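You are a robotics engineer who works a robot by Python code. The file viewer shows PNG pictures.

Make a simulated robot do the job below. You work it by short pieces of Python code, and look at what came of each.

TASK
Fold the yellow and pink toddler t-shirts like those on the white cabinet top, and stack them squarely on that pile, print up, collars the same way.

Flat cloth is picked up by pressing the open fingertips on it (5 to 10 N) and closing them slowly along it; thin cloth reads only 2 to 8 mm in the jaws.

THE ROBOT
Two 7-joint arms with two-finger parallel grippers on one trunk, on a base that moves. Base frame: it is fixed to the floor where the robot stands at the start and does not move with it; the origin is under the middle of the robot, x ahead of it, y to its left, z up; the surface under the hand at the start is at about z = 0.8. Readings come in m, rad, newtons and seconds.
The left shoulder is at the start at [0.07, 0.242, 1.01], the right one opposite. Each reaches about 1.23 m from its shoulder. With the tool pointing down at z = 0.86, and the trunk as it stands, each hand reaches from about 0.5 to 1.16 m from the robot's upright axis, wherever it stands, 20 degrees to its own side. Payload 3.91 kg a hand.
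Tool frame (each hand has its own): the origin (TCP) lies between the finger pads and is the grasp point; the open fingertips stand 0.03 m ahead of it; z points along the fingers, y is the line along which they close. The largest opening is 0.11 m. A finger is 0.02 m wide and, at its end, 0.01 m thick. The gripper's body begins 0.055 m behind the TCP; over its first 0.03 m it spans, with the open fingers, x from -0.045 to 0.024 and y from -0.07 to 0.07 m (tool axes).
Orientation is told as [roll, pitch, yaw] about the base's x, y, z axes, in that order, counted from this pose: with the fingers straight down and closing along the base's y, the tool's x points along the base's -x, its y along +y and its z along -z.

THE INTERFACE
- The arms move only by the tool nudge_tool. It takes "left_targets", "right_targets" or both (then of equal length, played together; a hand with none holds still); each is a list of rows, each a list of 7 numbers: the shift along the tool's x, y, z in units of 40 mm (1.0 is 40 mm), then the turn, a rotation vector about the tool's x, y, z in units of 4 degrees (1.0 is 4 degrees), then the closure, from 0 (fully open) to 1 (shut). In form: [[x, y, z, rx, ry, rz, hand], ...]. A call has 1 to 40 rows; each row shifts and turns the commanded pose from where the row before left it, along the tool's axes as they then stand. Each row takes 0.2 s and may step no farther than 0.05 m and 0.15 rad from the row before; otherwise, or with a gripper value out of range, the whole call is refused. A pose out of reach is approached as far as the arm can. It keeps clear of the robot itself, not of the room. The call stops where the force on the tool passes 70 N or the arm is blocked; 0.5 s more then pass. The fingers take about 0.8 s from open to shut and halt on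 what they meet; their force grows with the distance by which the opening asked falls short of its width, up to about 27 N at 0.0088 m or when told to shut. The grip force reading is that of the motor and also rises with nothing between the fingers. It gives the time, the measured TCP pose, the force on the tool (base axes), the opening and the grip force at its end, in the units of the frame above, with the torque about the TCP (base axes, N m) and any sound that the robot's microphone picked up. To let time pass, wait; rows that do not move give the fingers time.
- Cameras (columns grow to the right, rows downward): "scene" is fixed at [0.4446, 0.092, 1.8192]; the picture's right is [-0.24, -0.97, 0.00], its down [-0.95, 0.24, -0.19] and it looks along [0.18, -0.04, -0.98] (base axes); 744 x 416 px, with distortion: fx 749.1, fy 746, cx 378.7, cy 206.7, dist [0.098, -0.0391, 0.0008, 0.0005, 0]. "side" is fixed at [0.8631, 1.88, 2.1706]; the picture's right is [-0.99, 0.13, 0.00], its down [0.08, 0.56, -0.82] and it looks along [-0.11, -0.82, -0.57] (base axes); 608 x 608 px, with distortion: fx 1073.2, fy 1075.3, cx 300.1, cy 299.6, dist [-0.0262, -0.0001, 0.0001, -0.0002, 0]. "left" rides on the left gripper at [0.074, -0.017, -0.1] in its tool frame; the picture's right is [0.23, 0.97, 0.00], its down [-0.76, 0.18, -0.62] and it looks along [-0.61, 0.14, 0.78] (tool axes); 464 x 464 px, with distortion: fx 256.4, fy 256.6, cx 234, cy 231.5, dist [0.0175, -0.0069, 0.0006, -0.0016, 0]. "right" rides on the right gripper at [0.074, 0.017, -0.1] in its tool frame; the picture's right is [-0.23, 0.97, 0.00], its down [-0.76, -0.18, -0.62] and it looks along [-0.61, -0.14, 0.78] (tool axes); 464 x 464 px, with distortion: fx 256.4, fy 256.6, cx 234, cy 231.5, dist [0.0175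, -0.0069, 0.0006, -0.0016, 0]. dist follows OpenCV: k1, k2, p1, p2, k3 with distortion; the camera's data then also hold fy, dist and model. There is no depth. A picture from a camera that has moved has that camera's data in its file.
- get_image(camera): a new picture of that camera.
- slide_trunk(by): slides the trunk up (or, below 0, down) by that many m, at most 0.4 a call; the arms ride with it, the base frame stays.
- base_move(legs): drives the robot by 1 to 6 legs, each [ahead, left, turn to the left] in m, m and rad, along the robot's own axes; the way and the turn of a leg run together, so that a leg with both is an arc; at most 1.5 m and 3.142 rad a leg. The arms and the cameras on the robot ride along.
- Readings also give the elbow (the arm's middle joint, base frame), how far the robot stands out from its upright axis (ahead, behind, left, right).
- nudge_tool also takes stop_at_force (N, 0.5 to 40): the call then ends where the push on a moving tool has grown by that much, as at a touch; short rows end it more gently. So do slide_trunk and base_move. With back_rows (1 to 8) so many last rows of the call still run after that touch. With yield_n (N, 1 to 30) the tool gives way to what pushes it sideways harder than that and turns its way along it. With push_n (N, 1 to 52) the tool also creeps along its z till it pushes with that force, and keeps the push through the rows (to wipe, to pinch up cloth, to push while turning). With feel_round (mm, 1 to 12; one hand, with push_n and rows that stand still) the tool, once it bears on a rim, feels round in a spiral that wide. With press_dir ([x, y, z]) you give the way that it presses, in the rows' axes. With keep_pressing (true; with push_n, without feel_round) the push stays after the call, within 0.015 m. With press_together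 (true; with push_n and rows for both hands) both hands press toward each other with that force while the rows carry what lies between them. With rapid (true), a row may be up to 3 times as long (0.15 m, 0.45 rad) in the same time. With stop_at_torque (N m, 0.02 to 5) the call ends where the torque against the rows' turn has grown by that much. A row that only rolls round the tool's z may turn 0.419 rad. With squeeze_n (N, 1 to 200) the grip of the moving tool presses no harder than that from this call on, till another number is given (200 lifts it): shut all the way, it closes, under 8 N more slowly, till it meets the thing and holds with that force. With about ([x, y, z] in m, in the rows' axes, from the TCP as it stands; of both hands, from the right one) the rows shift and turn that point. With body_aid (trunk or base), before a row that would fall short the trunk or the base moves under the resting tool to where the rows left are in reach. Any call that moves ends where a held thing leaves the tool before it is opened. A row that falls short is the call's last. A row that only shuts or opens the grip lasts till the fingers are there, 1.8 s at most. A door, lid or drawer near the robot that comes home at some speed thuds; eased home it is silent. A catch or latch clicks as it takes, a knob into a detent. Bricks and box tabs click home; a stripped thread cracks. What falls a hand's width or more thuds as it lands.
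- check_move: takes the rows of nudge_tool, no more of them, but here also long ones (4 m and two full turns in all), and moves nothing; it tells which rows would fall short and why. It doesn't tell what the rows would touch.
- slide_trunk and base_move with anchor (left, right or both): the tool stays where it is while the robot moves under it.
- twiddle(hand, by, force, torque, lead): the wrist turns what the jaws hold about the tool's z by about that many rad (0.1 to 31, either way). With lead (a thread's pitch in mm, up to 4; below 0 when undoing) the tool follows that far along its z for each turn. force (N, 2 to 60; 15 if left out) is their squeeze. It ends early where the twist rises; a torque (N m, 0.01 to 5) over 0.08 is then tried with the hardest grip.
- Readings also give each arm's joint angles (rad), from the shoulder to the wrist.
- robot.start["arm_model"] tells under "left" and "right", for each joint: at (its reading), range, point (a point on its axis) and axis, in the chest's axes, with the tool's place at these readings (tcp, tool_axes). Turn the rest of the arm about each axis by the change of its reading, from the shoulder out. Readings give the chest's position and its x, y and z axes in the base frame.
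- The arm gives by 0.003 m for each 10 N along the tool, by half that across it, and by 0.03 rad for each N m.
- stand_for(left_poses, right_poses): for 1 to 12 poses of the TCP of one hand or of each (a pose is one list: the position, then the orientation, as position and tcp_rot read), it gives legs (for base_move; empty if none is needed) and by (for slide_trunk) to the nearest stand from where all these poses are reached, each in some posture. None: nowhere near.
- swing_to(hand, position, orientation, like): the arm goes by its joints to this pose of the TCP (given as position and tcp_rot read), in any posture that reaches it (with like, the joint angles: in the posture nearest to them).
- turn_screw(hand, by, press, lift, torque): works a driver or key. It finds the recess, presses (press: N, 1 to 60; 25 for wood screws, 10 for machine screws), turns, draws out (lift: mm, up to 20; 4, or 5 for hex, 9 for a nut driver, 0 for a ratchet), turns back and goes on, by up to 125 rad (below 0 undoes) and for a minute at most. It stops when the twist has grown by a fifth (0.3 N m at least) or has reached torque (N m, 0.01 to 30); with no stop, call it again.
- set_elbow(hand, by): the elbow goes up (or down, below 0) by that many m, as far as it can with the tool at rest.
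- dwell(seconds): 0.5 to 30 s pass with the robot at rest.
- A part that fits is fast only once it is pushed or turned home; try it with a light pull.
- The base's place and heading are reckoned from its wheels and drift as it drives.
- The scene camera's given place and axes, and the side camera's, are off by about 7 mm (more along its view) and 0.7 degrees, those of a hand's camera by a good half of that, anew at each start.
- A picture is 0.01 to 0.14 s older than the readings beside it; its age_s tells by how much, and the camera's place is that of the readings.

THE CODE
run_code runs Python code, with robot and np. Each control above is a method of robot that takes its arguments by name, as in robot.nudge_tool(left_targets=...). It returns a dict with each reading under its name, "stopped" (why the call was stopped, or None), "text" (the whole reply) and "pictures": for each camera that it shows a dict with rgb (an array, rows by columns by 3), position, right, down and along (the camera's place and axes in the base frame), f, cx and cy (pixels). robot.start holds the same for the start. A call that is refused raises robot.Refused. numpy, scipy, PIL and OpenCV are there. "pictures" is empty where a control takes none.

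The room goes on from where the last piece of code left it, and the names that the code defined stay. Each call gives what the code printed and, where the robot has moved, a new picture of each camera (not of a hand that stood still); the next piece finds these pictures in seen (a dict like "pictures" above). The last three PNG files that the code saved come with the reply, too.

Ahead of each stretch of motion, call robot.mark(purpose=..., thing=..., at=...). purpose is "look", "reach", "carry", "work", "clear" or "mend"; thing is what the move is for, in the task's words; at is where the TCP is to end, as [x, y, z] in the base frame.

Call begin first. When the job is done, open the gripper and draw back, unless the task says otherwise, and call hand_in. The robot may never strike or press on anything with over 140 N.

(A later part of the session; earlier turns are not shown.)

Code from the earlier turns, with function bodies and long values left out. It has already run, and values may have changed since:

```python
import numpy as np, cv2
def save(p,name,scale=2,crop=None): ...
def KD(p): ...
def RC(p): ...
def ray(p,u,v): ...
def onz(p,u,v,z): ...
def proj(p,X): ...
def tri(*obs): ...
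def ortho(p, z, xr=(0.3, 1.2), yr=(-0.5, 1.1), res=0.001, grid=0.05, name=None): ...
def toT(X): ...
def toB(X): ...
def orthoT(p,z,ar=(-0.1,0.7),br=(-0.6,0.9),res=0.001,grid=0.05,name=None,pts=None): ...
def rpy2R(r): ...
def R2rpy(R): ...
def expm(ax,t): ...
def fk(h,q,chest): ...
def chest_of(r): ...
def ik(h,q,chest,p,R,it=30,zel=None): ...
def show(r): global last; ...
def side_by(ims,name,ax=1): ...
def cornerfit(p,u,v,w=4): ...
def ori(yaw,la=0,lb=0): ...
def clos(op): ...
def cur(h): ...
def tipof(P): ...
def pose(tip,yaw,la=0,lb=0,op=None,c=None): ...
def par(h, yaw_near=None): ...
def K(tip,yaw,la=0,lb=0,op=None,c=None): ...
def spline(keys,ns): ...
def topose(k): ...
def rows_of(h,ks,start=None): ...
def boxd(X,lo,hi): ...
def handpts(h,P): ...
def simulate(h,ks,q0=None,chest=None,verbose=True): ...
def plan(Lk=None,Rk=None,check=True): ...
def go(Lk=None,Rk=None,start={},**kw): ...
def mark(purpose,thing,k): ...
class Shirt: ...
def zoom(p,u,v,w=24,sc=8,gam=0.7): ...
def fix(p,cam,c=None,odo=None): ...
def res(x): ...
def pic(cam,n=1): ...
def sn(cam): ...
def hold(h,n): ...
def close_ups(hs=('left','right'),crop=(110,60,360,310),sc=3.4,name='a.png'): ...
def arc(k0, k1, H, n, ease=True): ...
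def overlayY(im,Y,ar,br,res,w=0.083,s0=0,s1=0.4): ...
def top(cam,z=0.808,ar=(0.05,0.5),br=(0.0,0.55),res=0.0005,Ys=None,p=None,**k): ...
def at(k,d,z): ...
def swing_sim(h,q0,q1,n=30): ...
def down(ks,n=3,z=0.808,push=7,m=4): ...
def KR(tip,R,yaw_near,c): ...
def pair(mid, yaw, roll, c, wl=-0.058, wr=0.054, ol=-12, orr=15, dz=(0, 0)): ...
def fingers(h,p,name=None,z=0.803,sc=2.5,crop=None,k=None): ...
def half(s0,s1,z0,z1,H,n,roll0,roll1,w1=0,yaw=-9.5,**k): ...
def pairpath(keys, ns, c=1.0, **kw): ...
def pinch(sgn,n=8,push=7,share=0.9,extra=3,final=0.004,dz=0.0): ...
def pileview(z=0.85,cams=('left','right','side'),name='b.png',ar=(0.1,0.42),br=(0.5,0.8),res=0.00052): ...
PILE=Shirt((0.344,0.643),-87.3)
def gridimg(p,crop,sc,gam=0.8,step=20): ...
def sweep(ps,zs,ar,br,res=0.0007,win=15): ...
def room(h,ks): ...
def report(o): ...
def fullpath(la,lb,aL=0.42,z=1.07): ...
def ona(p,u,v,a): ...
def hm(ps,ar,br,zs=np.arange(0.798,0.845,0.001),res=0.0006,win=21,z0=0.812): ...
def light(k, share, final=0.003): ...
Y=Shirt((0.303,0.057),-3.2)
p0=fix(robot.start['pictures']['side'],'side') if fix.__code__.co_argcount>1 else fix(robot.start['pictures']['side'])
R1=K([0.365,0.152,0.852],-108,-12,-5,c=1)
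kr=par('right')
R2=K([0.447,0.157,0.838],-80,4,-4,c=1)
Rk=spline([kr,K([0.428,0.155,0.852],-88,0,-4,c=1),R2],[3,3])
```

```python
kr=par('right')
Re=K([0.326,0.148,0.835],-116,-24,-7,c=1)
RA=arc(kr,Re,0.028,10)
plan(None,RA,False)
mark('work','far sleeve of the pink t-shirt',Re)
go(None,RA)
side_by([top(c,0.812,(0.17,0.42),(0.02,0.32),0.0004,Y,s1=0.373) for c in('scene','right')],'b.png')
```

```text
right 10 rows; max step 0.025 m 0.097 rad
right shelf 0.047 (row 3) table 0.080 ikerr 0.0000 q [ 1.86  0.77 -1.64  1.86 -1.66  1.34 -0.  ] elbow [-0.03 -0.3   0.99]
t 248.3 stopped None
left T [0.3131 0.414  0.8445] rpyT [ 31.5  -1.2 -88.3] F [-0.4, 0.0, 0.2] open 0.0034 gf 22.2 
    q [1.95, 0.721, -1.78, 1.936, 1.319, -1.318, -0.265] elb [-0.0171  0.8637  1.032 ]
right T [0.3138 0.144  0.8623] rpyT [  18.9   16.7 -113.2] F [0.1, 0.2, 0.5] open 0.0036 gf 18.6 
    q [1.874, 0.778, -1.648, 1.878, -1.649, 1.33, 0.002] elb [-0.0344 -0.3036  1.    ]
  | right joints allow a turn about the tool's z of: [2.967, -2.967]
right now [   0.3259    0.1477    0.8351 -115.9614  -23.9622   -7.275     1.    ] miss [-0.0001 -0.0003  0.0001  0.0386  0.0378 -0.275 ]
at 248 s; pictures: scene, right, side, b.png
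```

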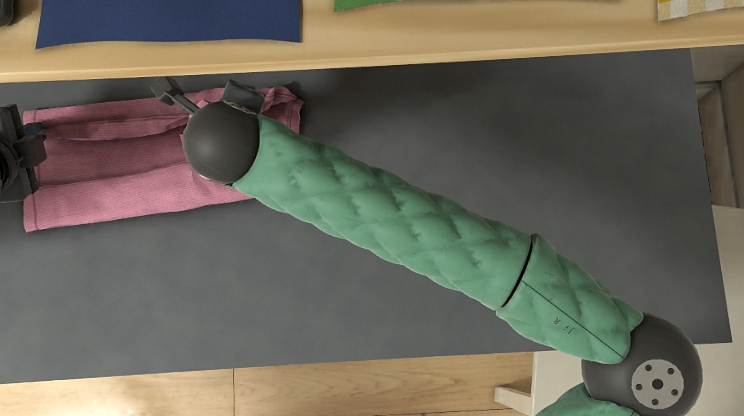

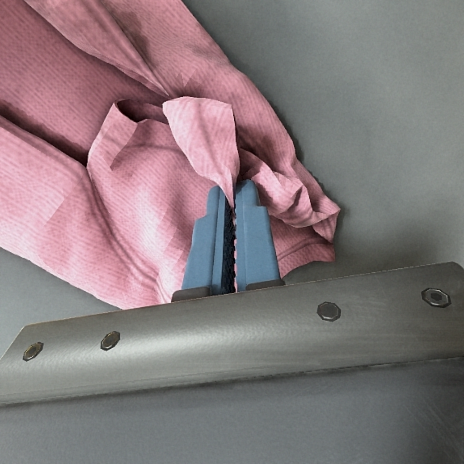

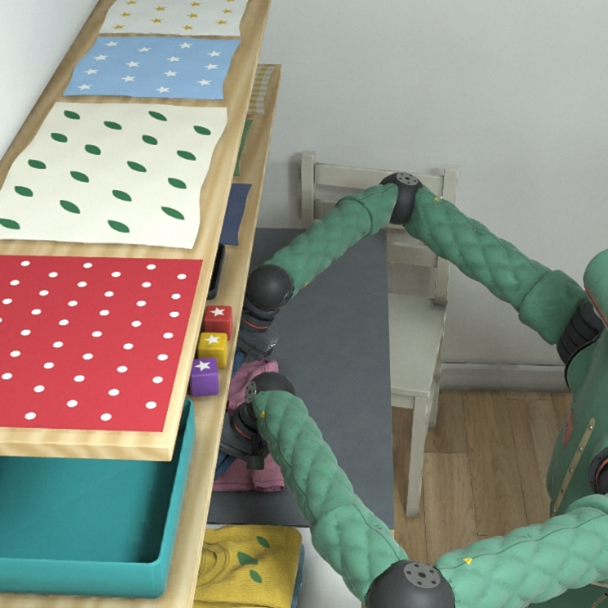

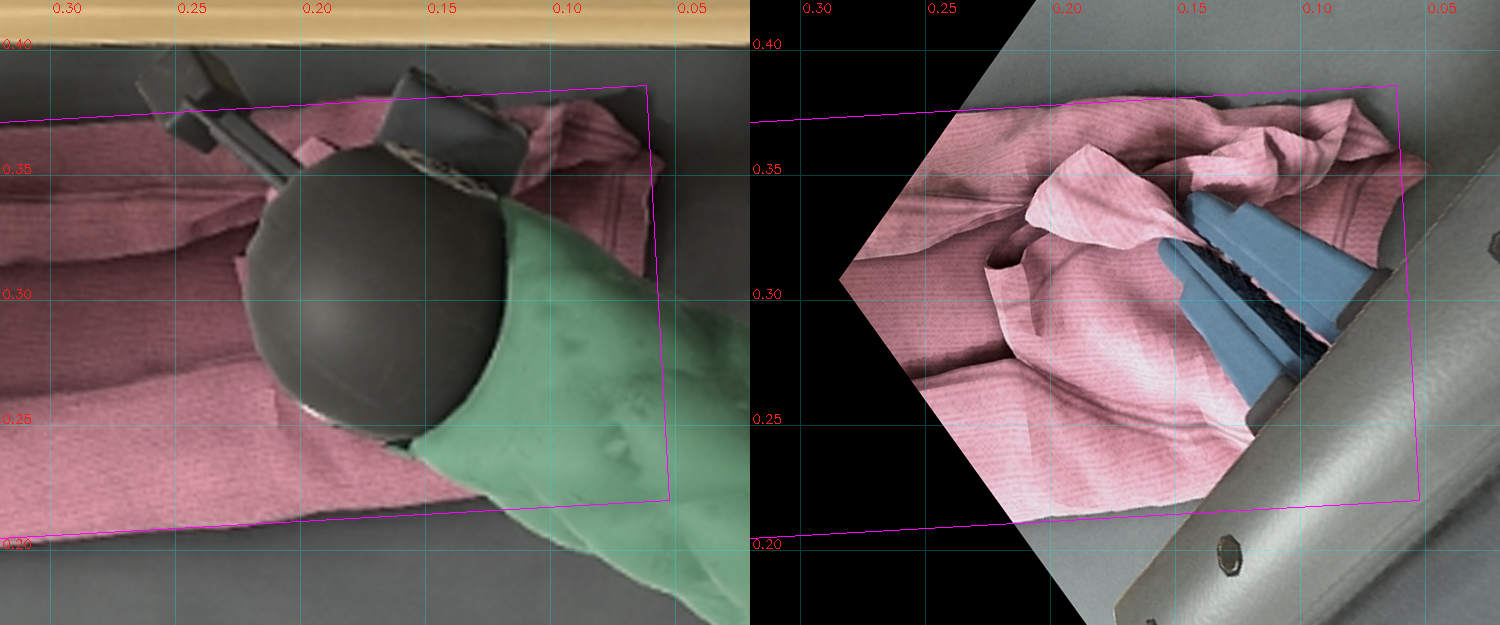

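```python
kl,kr=par('left'),par('right')
dl=np.array([-1,-0.056,0]); dr=np.array([-0.92,0.39,0])
L1=K(at(kl,dl*0.008,0.820),-88,-28,0,op=0.02); R1=K(at(kr,dr*0.010,0.835),-116,-22,-6,op=0.02)
L2=K(at(kl,dl*0.032,0.820),-87,-15,0,op=0.02); R2=K(at(kr,dr*0.035,0.835),-115,-12,-4,op=0.02)
L3=K(at(kl,dl*0.056,0.825),-84,-6,0,op=0.022); R3=K(at(kr,dr*0.062,0.840),-112,-4,-3,op=0.022)
Lh,Rh=pair(Y(0.358,-0.003,0.858),3.2,3,clos(0.046))
L4=K([0.245,0.412,0.856],-62,-7,0,op=0.032); R4=K([0.268,0.195,0.868],-92,0,-3,op=0.03)
L5=K([0.226,0.411,0.860],-22,-11,2,op=0.044); R5=K([0.318,0.30,0.872],-42,9,-1,op=0.044)
ns=[3,2,2,4,6,7]
Lk=spline([kl,L1,L2,L3,L4,L5,Lh],ns); Rk=spline([kr,R1,R2,R3,R4,R5,Rh],ns)
print(Lh,Rh)
kw=plan(Lk,Rk,True)
```

```text
[  0.2221   0.411    0.858    3.5154 -12.1517   2.2812   0.5818] [ 0.3339  0.4173  0.858   2.805  14.8197  3.7642  0.5818]
left 24 rows; max step 0.013 m 0.130 rad
left shelf 0.059 (row 10) table 0.063 ikerr 0.0001 q [ 2.08  0.74 -1.8   1.97  1.77 -1.42  1.27] elbow [-0.04  0.87  1.08]
right 24 rows; max step 0.024 m 0.162 rad
right shelf 0.037 (row 14) table 0.081 ikerr 0.0001 q [ 1.76  0.1  -1.49  1.13 -1.24  1.92 -2.1 ] elbow [0.11 0.03 0.98]
hand-hand 0.030 (row 20)
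every row is in reach
at 248 s; pictures: scene, side
```

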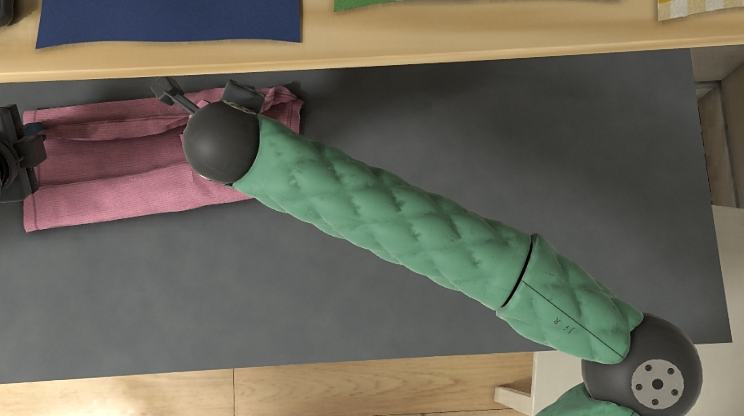

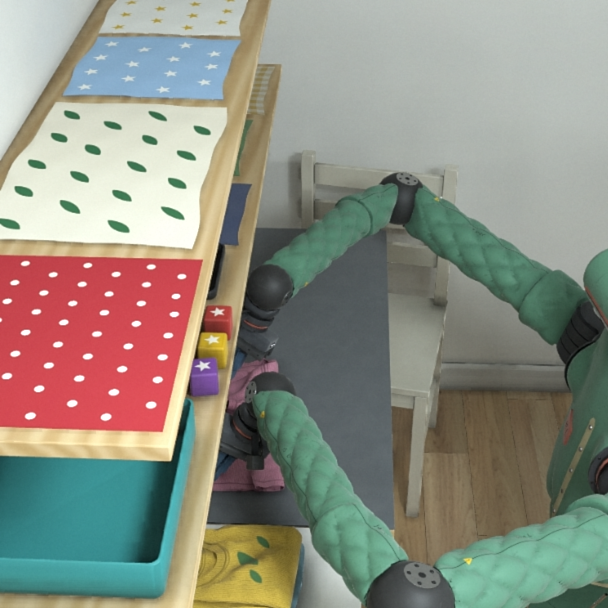

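```python
ns=[3,2,2,4,7,7]
Lk=spline([kl,L1,L2,L3,L4,L5,Lh],ns); Rk=spline([kr,R1,R2,R3,R4,R5,Rh],ns)
kw=plan(Lk,Rk,False)
mark('work','far side of the pink t-shirt',R3)
go(Lk[:11],Rk[:11])
side_by([top(c,0.815,(0.15,0.42),(0.02,0.47),0.00055,Y,s1=0.373) for c in('scene','right')],'b.png')
```

```text
left 25 rows; max step 0.013 m 0.128 rad
left shelf 0.059 (row 10) table 0.063 ikerr 0.0001 q [ 2.08  0.74 -1.8   1.97  1.77 -1.42  1.27] elbow [-0.04  0.87  1.08]
right 25 rows; max step 0.020 m 0.134 rad
right shelf 0.037 (row 14) table 0.081 ikerr 0.0001 q [ 1.76  0.1  -1.49  1.13 -1.24  1.92 -2.1 ] elbow [0.11 0.03 0.98]
hand-hand 0.030 (row 21)
t 251.1 stopped None
left T [0.2414 0.4127 0.8857] rpyT [  6.5  -3.5 -62. ] F [-0.3, 0.1, 0.0] open 0.0319 gf 0.0 
    q [2.007, 0.705, -1.731, 1.888, 1.796, -1.534, 0.086] elb [-0.023   0.8575  1.06  ]
right T [0.269  0.1951 0.8969] rpyT [  0.    2.8 -92.2] F [0.4, 0.1, -0.3] open 0.0307 gf 0.0 
    q [1.892, 0.635, -1.592, 1.74, -1.276, 1.644, -0.417] elb [ 0.0078 -0.2416  1.024 ]
  | left joints allow a turn about the tool's z of: [2.967, -2.967]
  | right joints allow a turn about the tool's z of: [3.84, -2.618]
left now [  0.2453   0.4127   0.8559 -61.8506  -7.3539   0.0376   0.7091] miss [ 0.0003  0.0007 -0.0001  0.1494 -0.3539  0.0376]
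right now [  0.2691   0.1966   0.8669 -92.2432  -0.1099  -2.8053   0.7273] miss [ 0.0011  0.0016 -0.0011 -0.2432 -0.1099  0.1947]
at 251 s; pictures: scene, right, left, side, b.png
```

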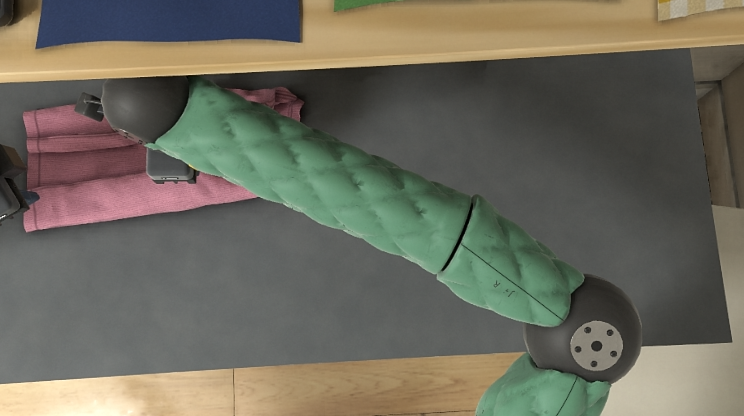

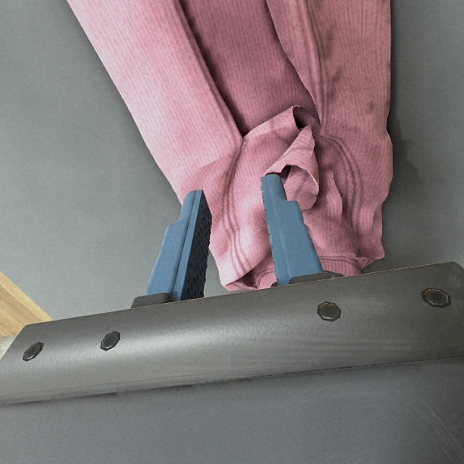

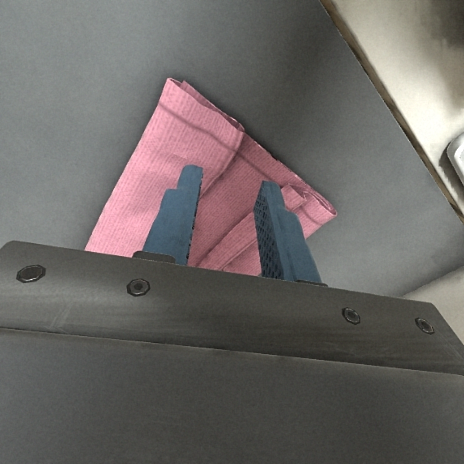

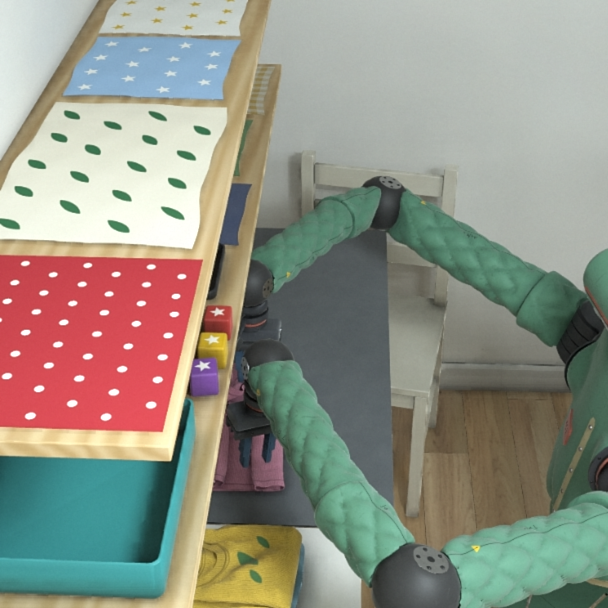

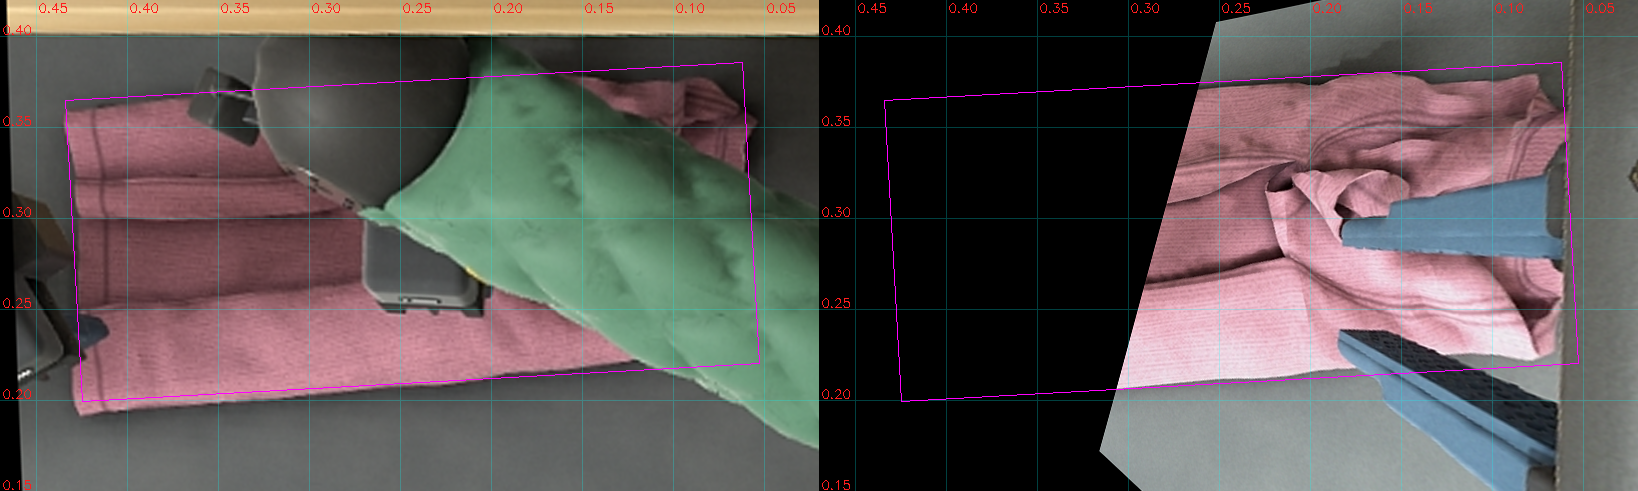

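```python
pr_mid=pic('right',2)
mark('reach','hem of the pink t-shirt',Rh)
go(Lk[11:],Rk[11:])
pl,pr,ps_=pic('left',3),pic('right',3),pic('scene',3)
side_by([top(c,0.812,(0.15,0.42),(0.02,0.47),0.0008,Y,p=p,s1=0.373) for c,p in(('scene',ps_),('left',pl),('right',pr))],'b.png')
Ld,Rd=pair(Y(0.359,-0.003,0.81),3.2,3,clos(0.046))
side_by([fingers('left',pl,sc=3.2,crop=(110,50,360,300),k=Ld),fingers('right',pr,sc=3.2,crop=(110,50,360,300),k=Rd)],'c.png')
```

```text
t 255.0 stopped None
left T [0.2154 0.413  0.887 ] rpyT [ -3.2 -11.8   3.8] F [-0.3, 0.1, 0.4] open 0.0461 gf 0.1 
    q [2.079, 0.74, -1.792, 1.986, 1.77, -1.429, 1.283] elb [-0.0462  0.8725  1.08  ]
right T [0.3403 0.42   0.8874] rpyT [-3.3 15.2  2.2] F [0.7, 0.3, 0.1] open 0.0456 gf 0.1 
    q [1.866, 0.12, -1.658, 1.164, -1.093, 1.824, -2.124] elb [0.0938 0.0207 1.036 ]
  | left joints allow a turn about the tool's z of: [4.189, -1.745]
  | right joints allow a turn about the tool's z of: [5.585, -0.873]
left now [  0.2217   0.4117   0.8577   3.5101 -11.9805   2.4341   0.5818] miss [-0.0005  0.0007 -0.0003 -0.0053  0.1712  0.1529]
right now [ 0.3325  0.4179  0.8585  2.6806 15.0234  3.9519  0.5818] miss [-0.0014  0.0007  0.0005 -0.1244  0.2036  0.1876]
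at 255 s; pictures: scene, right, left, side, b.png, c.png
```

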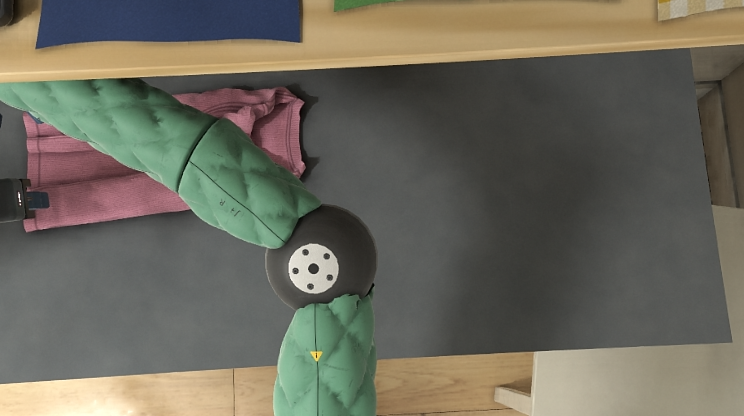

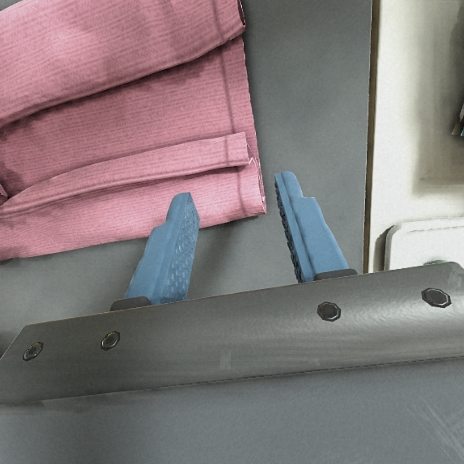

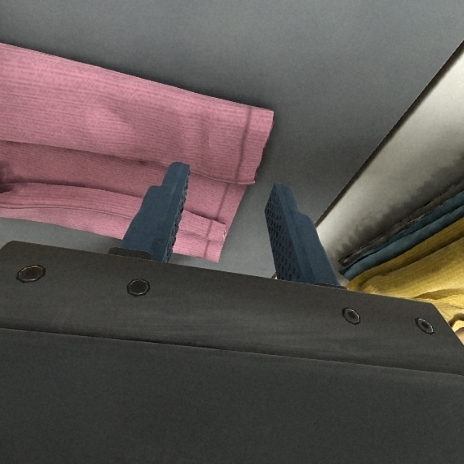

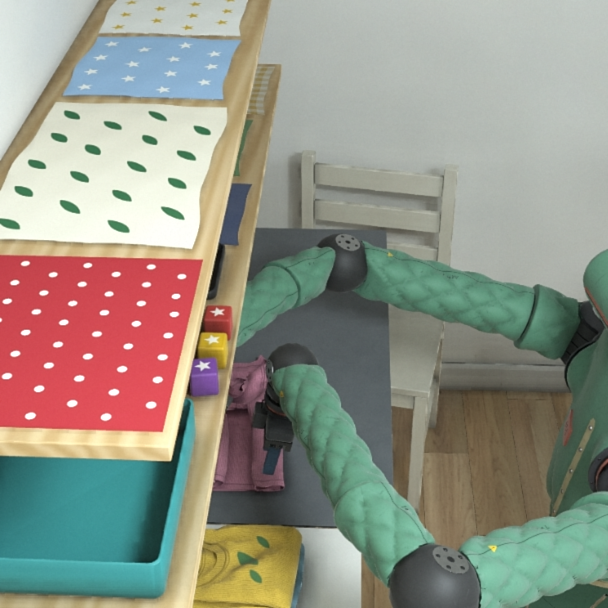

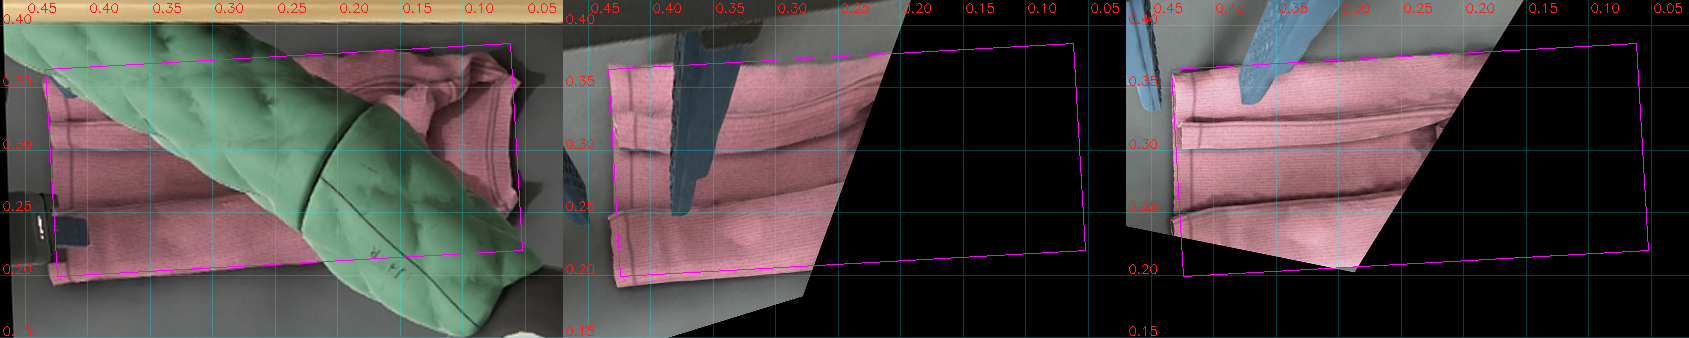

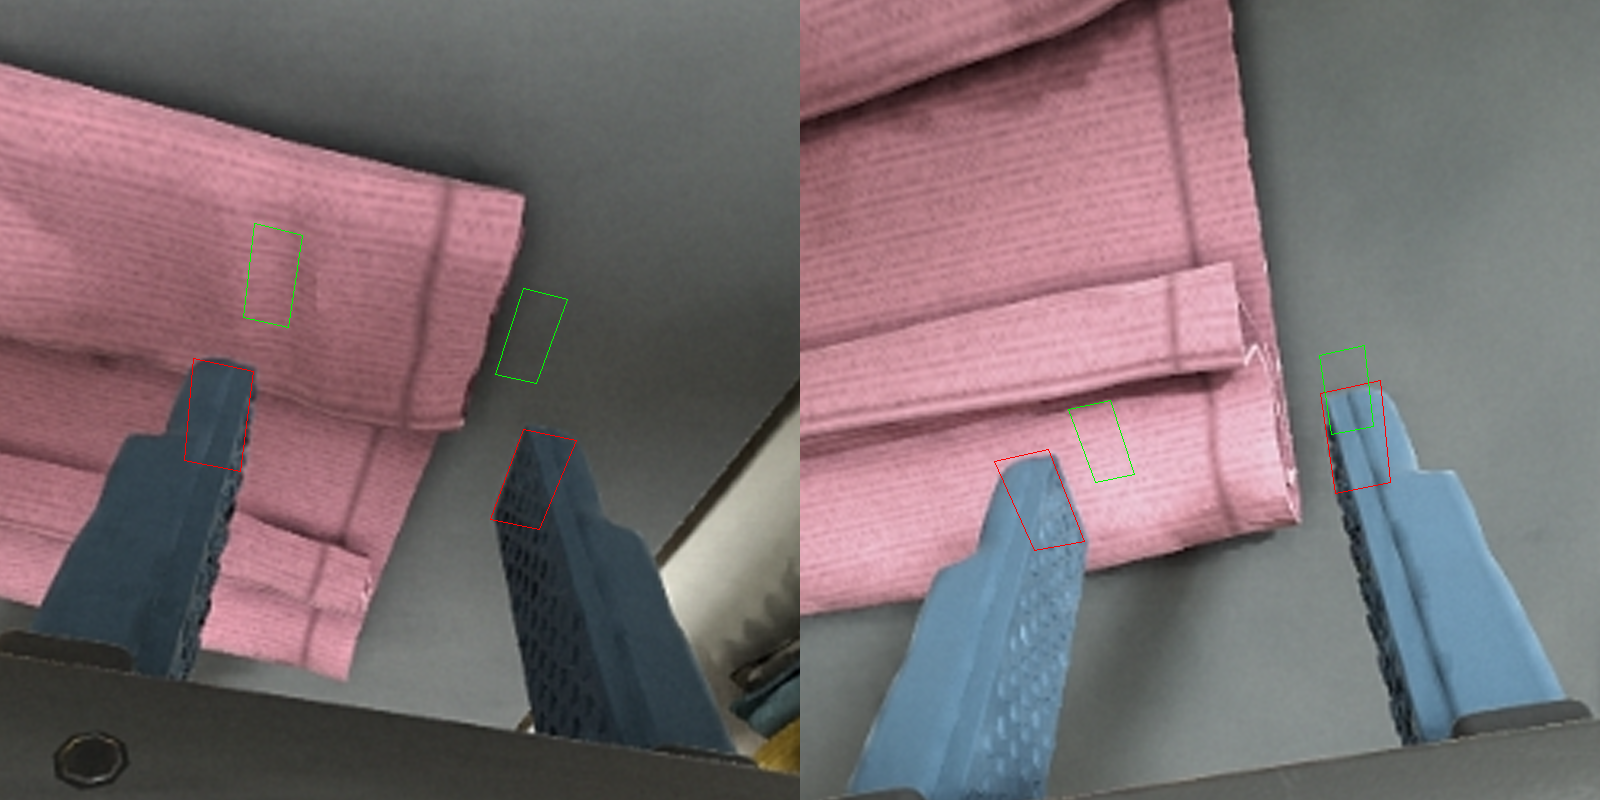

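```python
Ld,Rd=pair([0.2795,0.4140,0.81],2.0,3,clos(0.046))
print(Ld,Rd)
mark('reach','hem of the pink t-shirt',Rd)
down({'left':Ld,'right':Rd},n=4,z=0.810,push=8,m=5)
close_ups(crop=(80,20,400,300),sc=2.7,name='a.png')
pinch({'left':-1,'right':-1},n=9,push=8,share=0.95,final=0.010,extra=1)
close_ups(crop=(80,20,400,300),sc=2.7,name='b.png')
print(Y.inv(par('left')[:3]),Y.inv(par('right')[:3]))
```

```text
[  0.2215   0.412    0.81     2.3154 -12.1013   2.5352   0.5818] [ 0.3335  0.4159  0.81    1.605  14.8953  3.4531  0.5818]
t 257.0 stopped None
left T [0.2152 0.4125 0.84  ] rpyT [ -2.9 -12.1   2.8] F [-0.3, 0.0, 0.4] open 0.0461 gf 0.1 
    q [2.037, 0.745, -1.826, 2.019, 1.705, -1.381, 1.292] elb [-0.0385  0.875   1.062 ]
right T [0.3424 0.4161 0.8383] rpyT [-2.9 14.8  1.7] F [0.3, 0.6, -0.1] open 0.0456 gf 0.0 
    q [1.819, 0.138, -1.674, 1.203, -1.129, 1.768, -2.107] elb [0.0998 0.0106 1.01  ]
  | left joints allow a turn about the tool's z of: [4.189, -1.745]
  | right joints allow a turn about the tool's z of: [5.411, -0.873]
left now [  0.2215   0.4113   0.8107   2.4437 -12.2063   2.3603   0.5818] miss [ 0.     -0.0007  0.0007  0.1283 -0.1051 -0.1749]
right now [ 0.3348  0.4144  0.8093  2.0437 14.6773  3.3825  0.5818] miss [ 0.0014 -0.0015 -0.0007  0.4387 -0.218  -0.0706]
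t 258.7 stopped None
left T [0.2174 0.4122 0.8328] rpyT [ -3.2 -12.1   2.6] F [0.4, 1.4, 6.3] open 0.0454 gf 0.1 
    q [2.023, 0.745, -1.827, 2.018, 1.695, -1.37, 1.29] elb [-0.0364  0.8744  1.057 ]
right T [0.3409 0.4163 0.8335] rpyT [-3.2 14.6  1.7] F [3.2, 0.7, 7.6] open 0.0456 gf 0.1 
    q [1.815, 0.14, -1.677, 1.21, -1.136, 1.763, -2.105] elb [0.1009 0.0098 1.007 ]
  | left joints allow a turn about the tool's z of: [4.189, -1.745]
  | right joints allow a turn about the tool's z of: [5.411, -0.873]
left now [  0.2237   0.4108   0.8035   2.2987 -12.2127   2.6731   0.5818] miss [ 0.0022 -0.0005 -0.0072 -0.1449 -0.0064  0.3128]
right now [ 0.3334  0.4144  0.8045  2.076  14.4946  3.6662  0.5818] miss [-0.0015  0.0001 -0.0048  0.0323 -0.1827  0.2837]
t 265.7 stopped None
left T [0.2181 0.3953 0.8339] rpyT [ -3.2 -12.    2.6] F [1.3, 0.8, 8.1] open 0.0065 gf 13.5 
    q [2.018, 0.716, -1.817, 2.005, 1.696, -1.372, 1.309] elb [-0.0269  0.8619  1.059 ]
right T [0.3409 0.3996 0.8346] rpyT [-3.2 14.8  1.3] F [1.1, 3.0, 7.9] open 0.0062 gf 15.9 
    q [1.813, 0.168, -1.674, 1.232, -1.138, 1.766, -2.103] elb [ 0.0988 -0.0058  1.007 ]
  | left joints allow a turn about the tool's z of: [4.189, -1.745]
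  | right joints allow a turn about the tool's z of: [5.411, -0.873]
left [  0.2244   0.3939   0.8046   2.302  -12.0983   2.6779   1.    ]
right [ 0.3333  0.3977  0.8056  1.6798 14.6916  3.5692  1.    ]
[ 0.3407 -0.0596] [0.3385 0.0492]
at 266 s; pictures: scene, right, left, side, a.png, b.png
```

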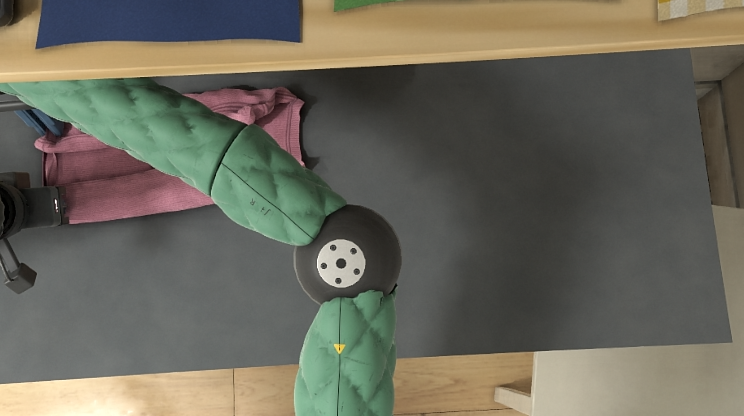

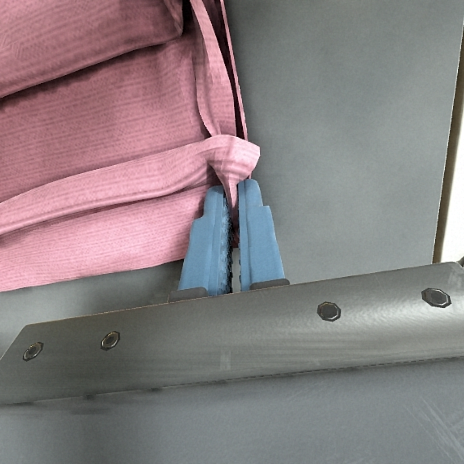

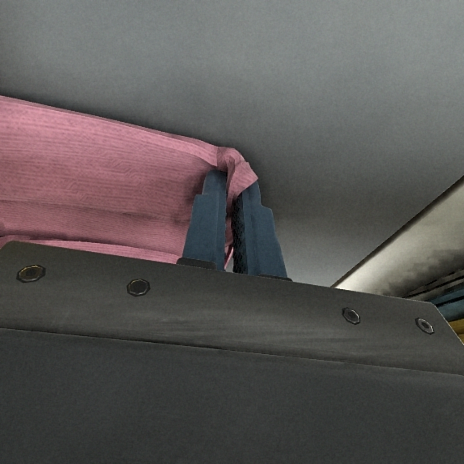

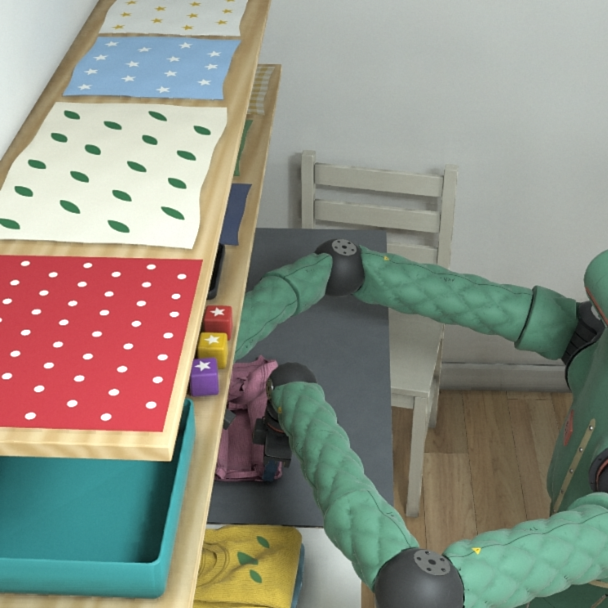

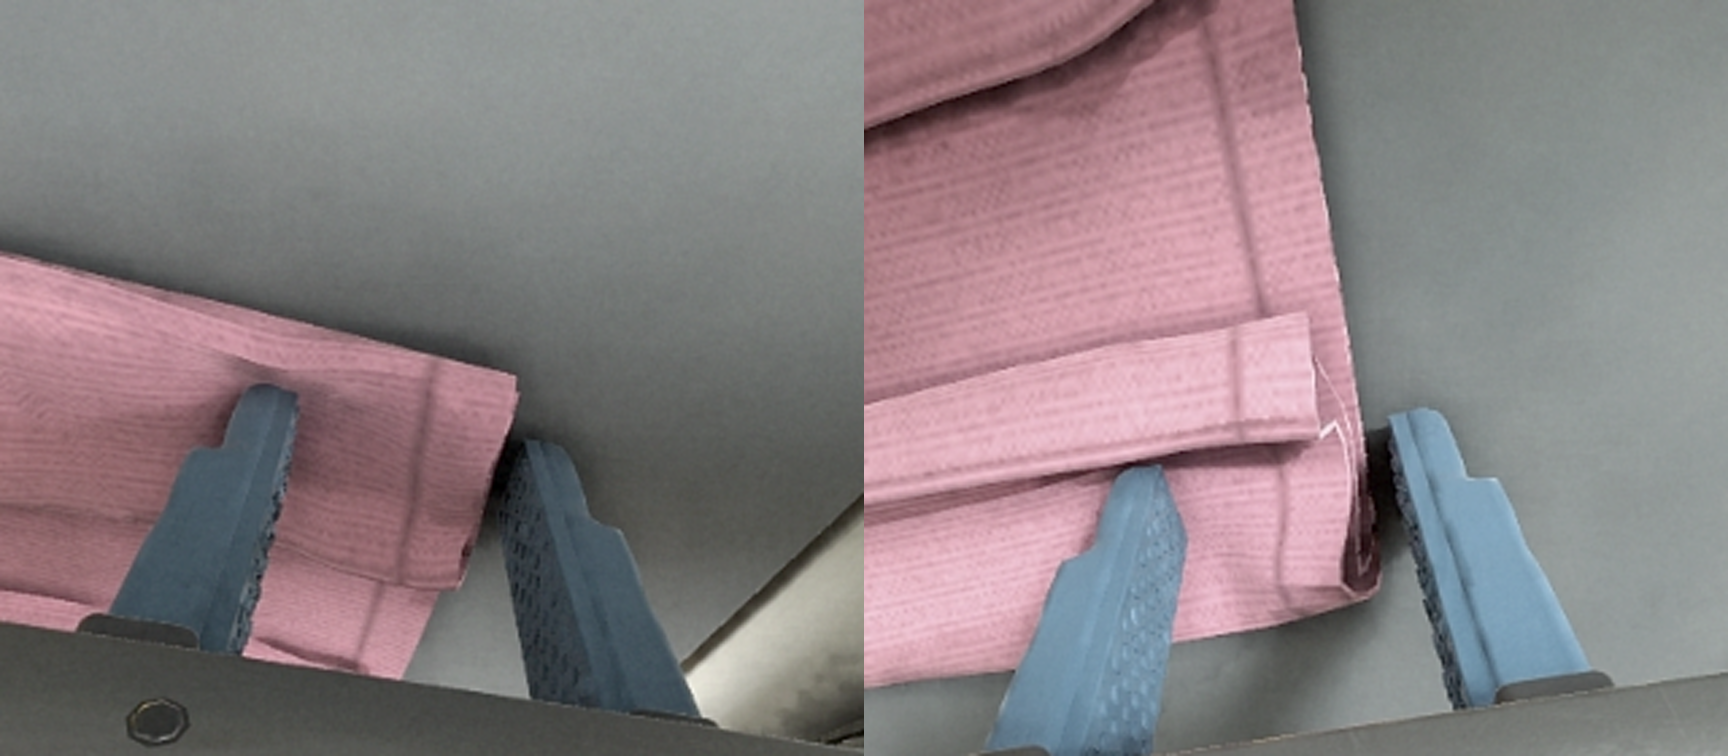

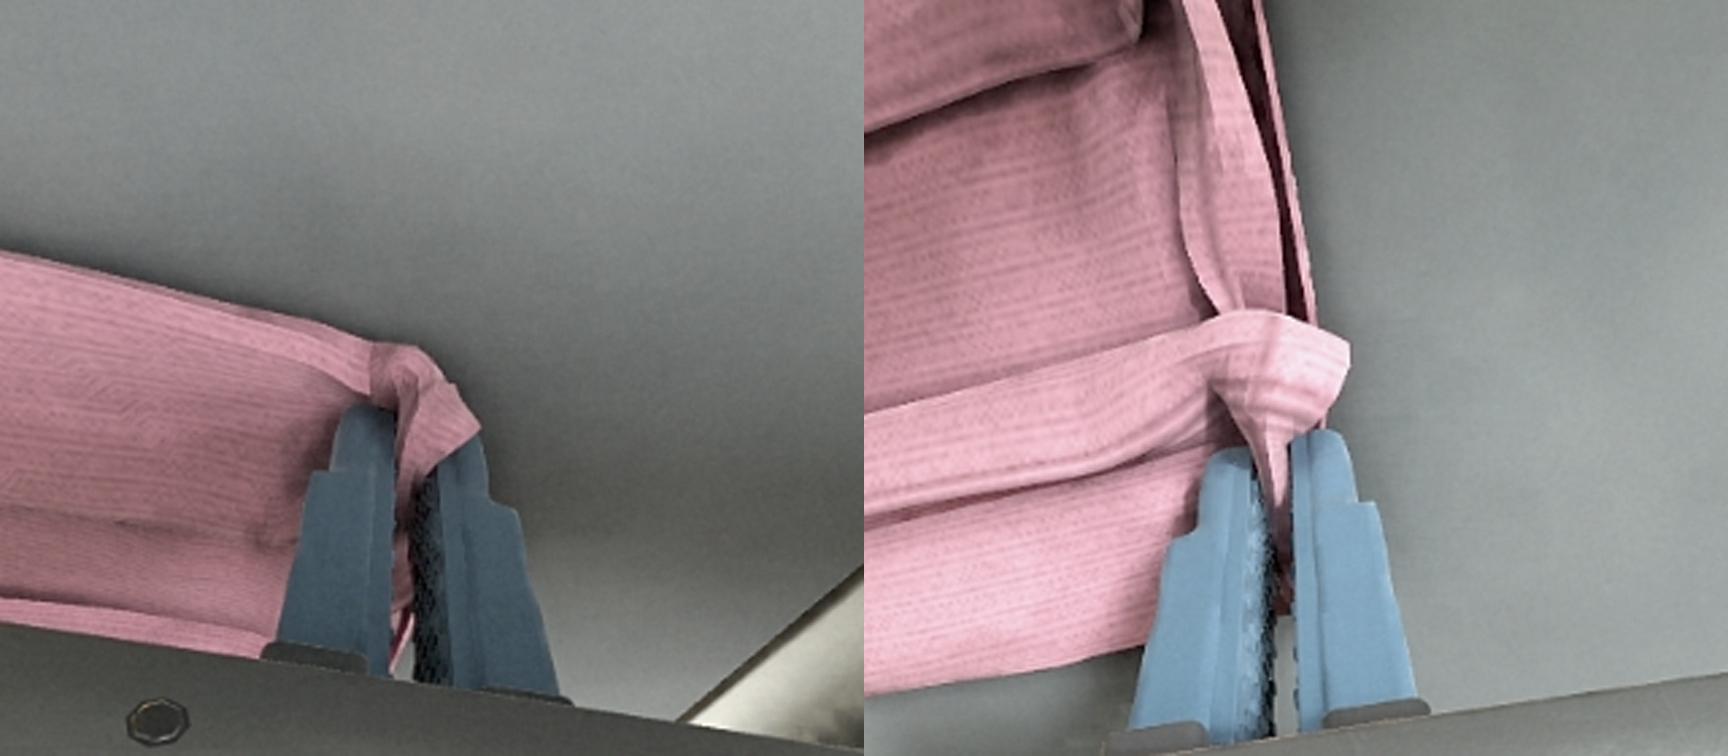

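```python
LA,RA=half(0.3395,0.067,0.806,0.835,0.072,20,3,-25,w1=0.005,yaw=2.8,wl=-0.0596,wr=0.0495)
print(LA[0],LA[-1],RA[-1])
kw=plan(LA,RA); room('right',RA)
```

```text
[  0.2246   0.3925   0.8143   2.983  -12.0713   1.1276   1.    ] [  0.2447   0.1213   0.835    0.1304 -11.167  -25.1995   1.    ] [  0.3537   0.1266   0.835    6.1436  16.6515 -23.6263   1.    ]
left 20 rows; max step 0.028 m 0.040 rad
left shelf 0.050 (row 10) table 0.082 ikerr 0.0001 q [ 2.06  0.   -1.88  1.48  1.81 -1.74  1.36] elbow [0.06 0.5  1.12]
right 20 rows; max step 0.028 m 0.040 rad
right shelf 0.031 (row 9) table 0.075 ikerr 0.0001 q [ 1.69  0.66 -1.48  1.37 -1.    1.68 -2.46] elbow [ 0.02 -0.25  0.94]
hand-hand 0.021 (row 19)
every row is in reach
right chair 0.304 wall 0.534
at 266 s; pictures: scene, side
```

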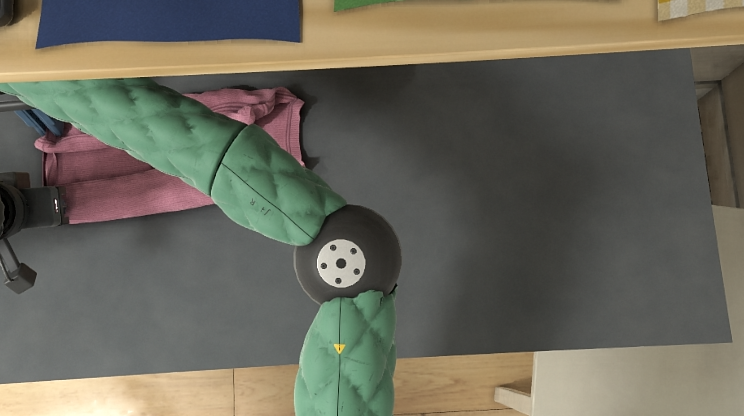

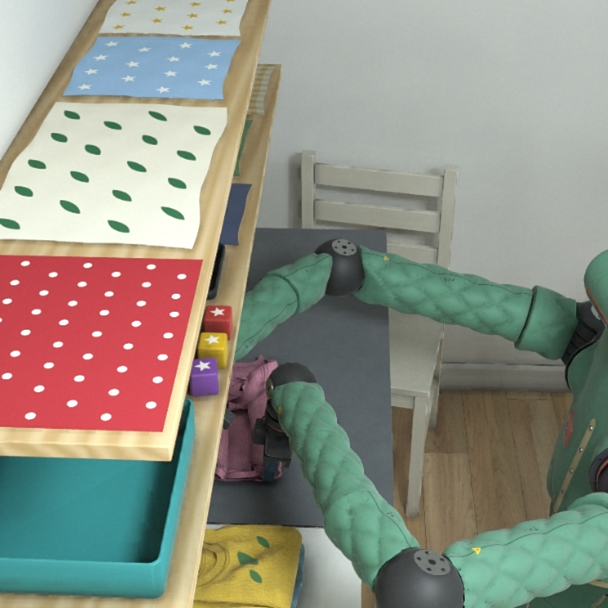

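```python
LA,RA=half(0.3395,0.067,0.806,0.835,0.072,20,3,-24,w1=0.005,yaw=2.8,wl=-0.0596,wr=0.0495,ol=-13.5,orr=16)
kw=plan(LA,RA,False)
mark('work','hem half of the pink t-shirt',RA[-1])
go(LA,RA)
pl,pr,ps_=pic('left',3),pic('right',3),pic('scene',3)
side_by([top(c,0.82,(0.17,0.42),(0.02,0.32),0.00055,Y,p=p,s1=0.195) for c,p in(('scene',ps_),('left',pl),('right',pr))],'b.png')
```

```text
left 20 rows; max step 0.028 m 0.039 rad
left shelf 0.054 (row 10) table 0.082 ikerr 0.0001 q [ 2.06  0.01 -1.87  1.5   1.79 -1.72  1.37] elbow [0.06 0.5  1.12]
right 20 rows; max step 0.028 m 0.039 rad
right shelf 0.031 (row 9) table 0.075 ikerr 0.0001 q [ 1.7   0.65 -1.49  1.36 -1.    1.7  -2.46] elbow [ 0.02 -0.25  0.94]
hand-hand 0.026 (row 19)
t 270.9 stopped None
left T [0.2385 0.1084 0.8568] rpyT [ 25.  -12.2  -3.1] F [-0.2, 0.1, 0.1] open 0.0048 gf 27.3 
    q [2.063, 0.019, -1.862, 1.524, 1.782, -1.724, 1.382] elb [0.0599 0.5089 1.127 ]
right T [0.3621 0.1145 0.8572] rpyT [25.  14.6  9.5] F [0.3, 0.8, 0.6] open 0.0053 gf 27.0 
    q [1.698, 0.663, -1.48, 1.391, -1.007, 1.693, -2.442] elb [ 0.0175 -0.2552  0.941 ]
  | left joints allow a turn about the tool's z of: [4.363, -1.745]
  | right joints allow a turn about the tool's z of: [5.934, -0.524]
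left now [  0.2449   0.1207   0.8302  -0.4351 -12.7808 -24.4959   1.    ] miss [ 0.0002 -0.0005 -0.0048 -0.3528 -0.0507 -0.3015]
right now [  0.3532   0.1258   0.8309   6.2035  17.6261 -22.6512   1.    ] miss [-0.0005 -0.0008 -0.0041 -0.0187  0.0375 -0.1253]
at 271 s; pictures: scene, right, left, side, b.png
```

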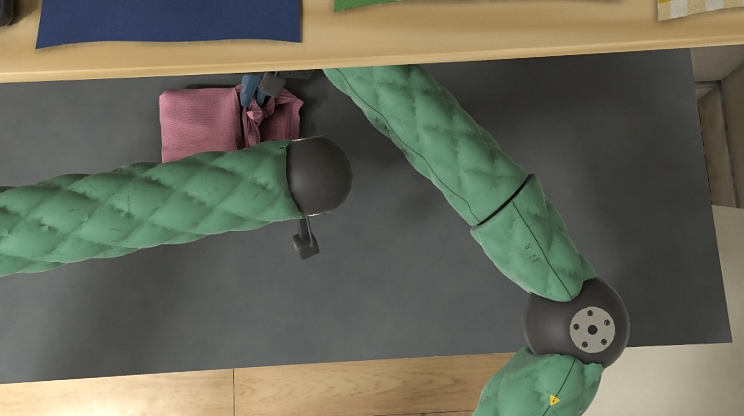

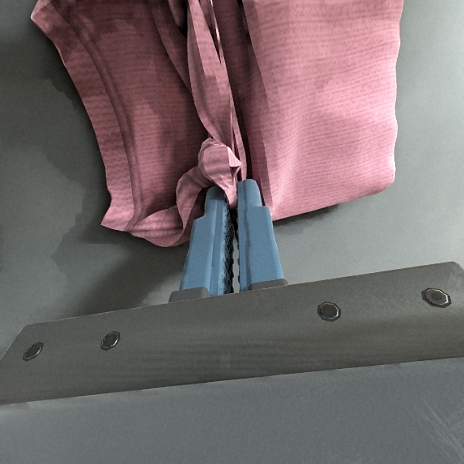

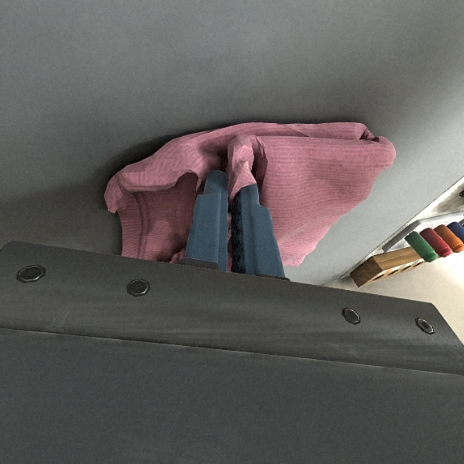

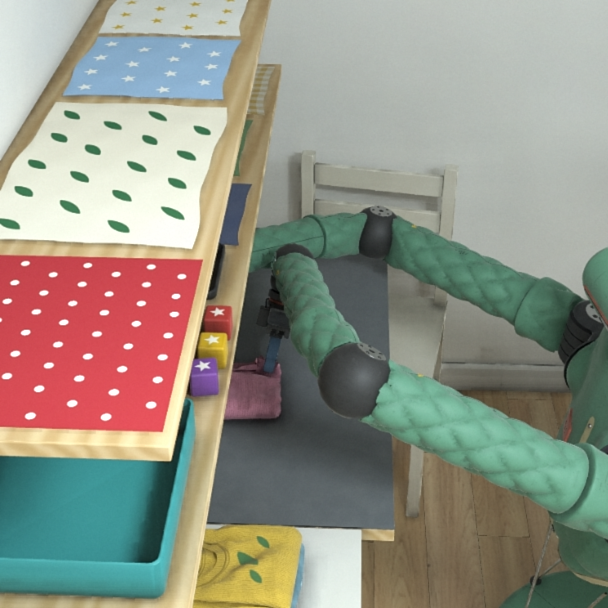

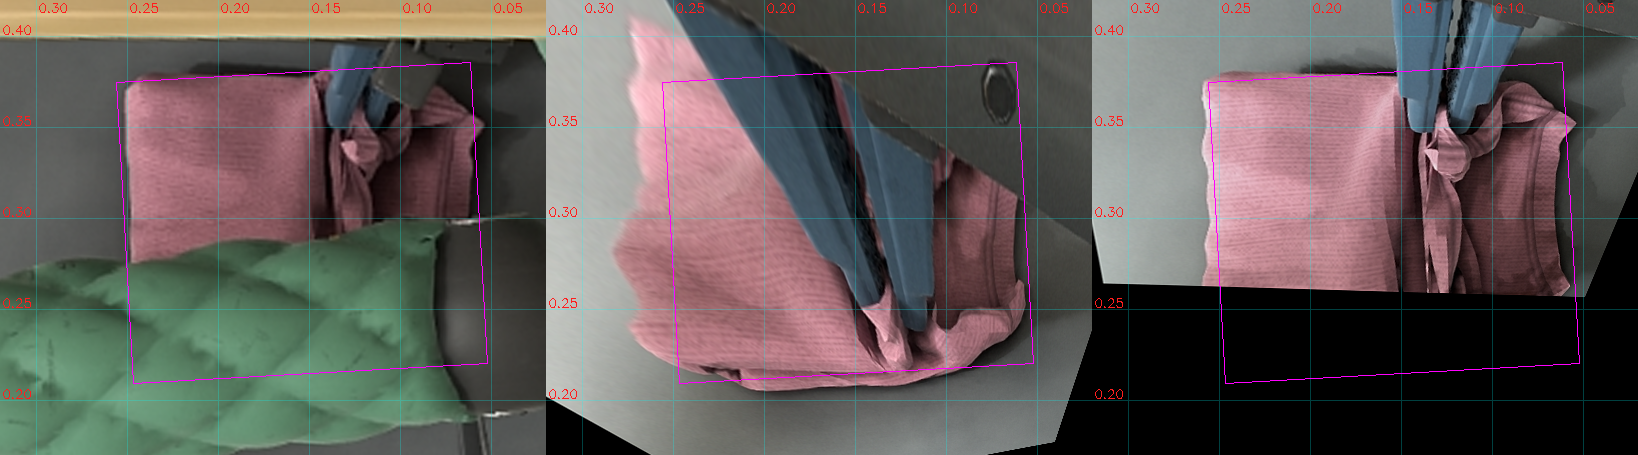

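```python
PK=dict(wl=-0.0555,wr=0.054,ol=-13.5,orr=16)
def PY(s,z,roll,op,w=0.001,yaw=2.8): return [*Y(s,w,z),yaw,roll,clos(op)]
keys=[[*Y(0.067,0.001,0.831),2.8,-24,1],PY(0.060,0.832,-22,0.022),PY(0.034,0.830,-13,0.022),PY(0.008,0.826,-6,0.022),PY(0.004,0.846,-5,0.036),PY(0.027,0.853,-5,0.064)]
Lk,Rk=pairpath(keys,[3,3,3,2,3],**PK)
kw=plan(Lk,Rk,False)
mark('work','hem half of the pink t-shirt',Rk[8])
go(Lk,Rk)
pl,pr,ps_=pic('left',3),pic('right',3),pic('scene',3)
side_by([top(c,0.82,(0.17,0.42),(0.02,0.32),0.00055,Y,p=p,s1=0.195) for c,p in(('scene',ps_),('left',pl),('right',pr))],'b.png')
Ld,Rd=pair(Y(0.027,0.001,0.812),2.8,-5,clos(0.064),**PK)
side_by([fingers('left',pl,sc=2.7,crop=(80,20,400,300),k=Ld),fingers('right',pr,sc=2.7,crop=(80,20,400,300),k=Rd)],'c.png')
```

```text
left 14 rows; max step 0.012 m 0.061 rad
left shelf 0.075 (row 13) table 0.079 ikerr 0.0001 q [ 2.02  0.1  -1.75  1.54  1.77 -1.51  1.45] elbow [0.07 0.54 1.11]
right 14 rows; max step 0.012 m 0.061 rad
right shelf 0.063 (row 13) table 0.072 ikerr 0.0001 q [ 1.8   0.61 -1.59  1.34 -1.16  1.88 -2.4 ] elbow [ 0.03 -0.23  0.98]
hand-hand 0.016 (row 11)
t 274.3 stopped None
left T [0.24   0.0785 0.8812] rpyT [  5.3 -13.4   1.8] F [-0.4, 0.0, 0.3] open 0.0638 gf 0.0 
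    q [2.025, 0.093, -1.747, 1.553, 1.773, -1.52, 1.464] elb [0.068 0.547 1.113]
right T [0.3659 0.0848 0.8809] rpyT [ 5.4 16.1  4.2] F [0.5, -0.1, -0.2] open 0.0643 gf 0.1 
    q [1.81, 0.618, -1.59, 1.361, -1.152, 1.874, -2.396] elb [ 0.0219 -0.235   0.99  ]
  | left joints allow a turn about the tool's z of: [4.363, -1.571]
  | right joints allow a turn about the tool's z of: [5.76, -0.524]
left now [  0.2469   0.0814   0.8521   2.4564 -13.1917  -5.7452   0.4182] miss [-0.0002  0.0001 -0.0009  0.2486  0.0693 -0.1837]
right now [ 0.3575  0.087   0.8522  3.4233 16.4077 -4.271   0.4182] miss [ 0.001   0.0003 -0.0008 -0.0798  0.169  -0.1902]
at 274 s; pictures: scene, right, left, side, b.png, c.png
```

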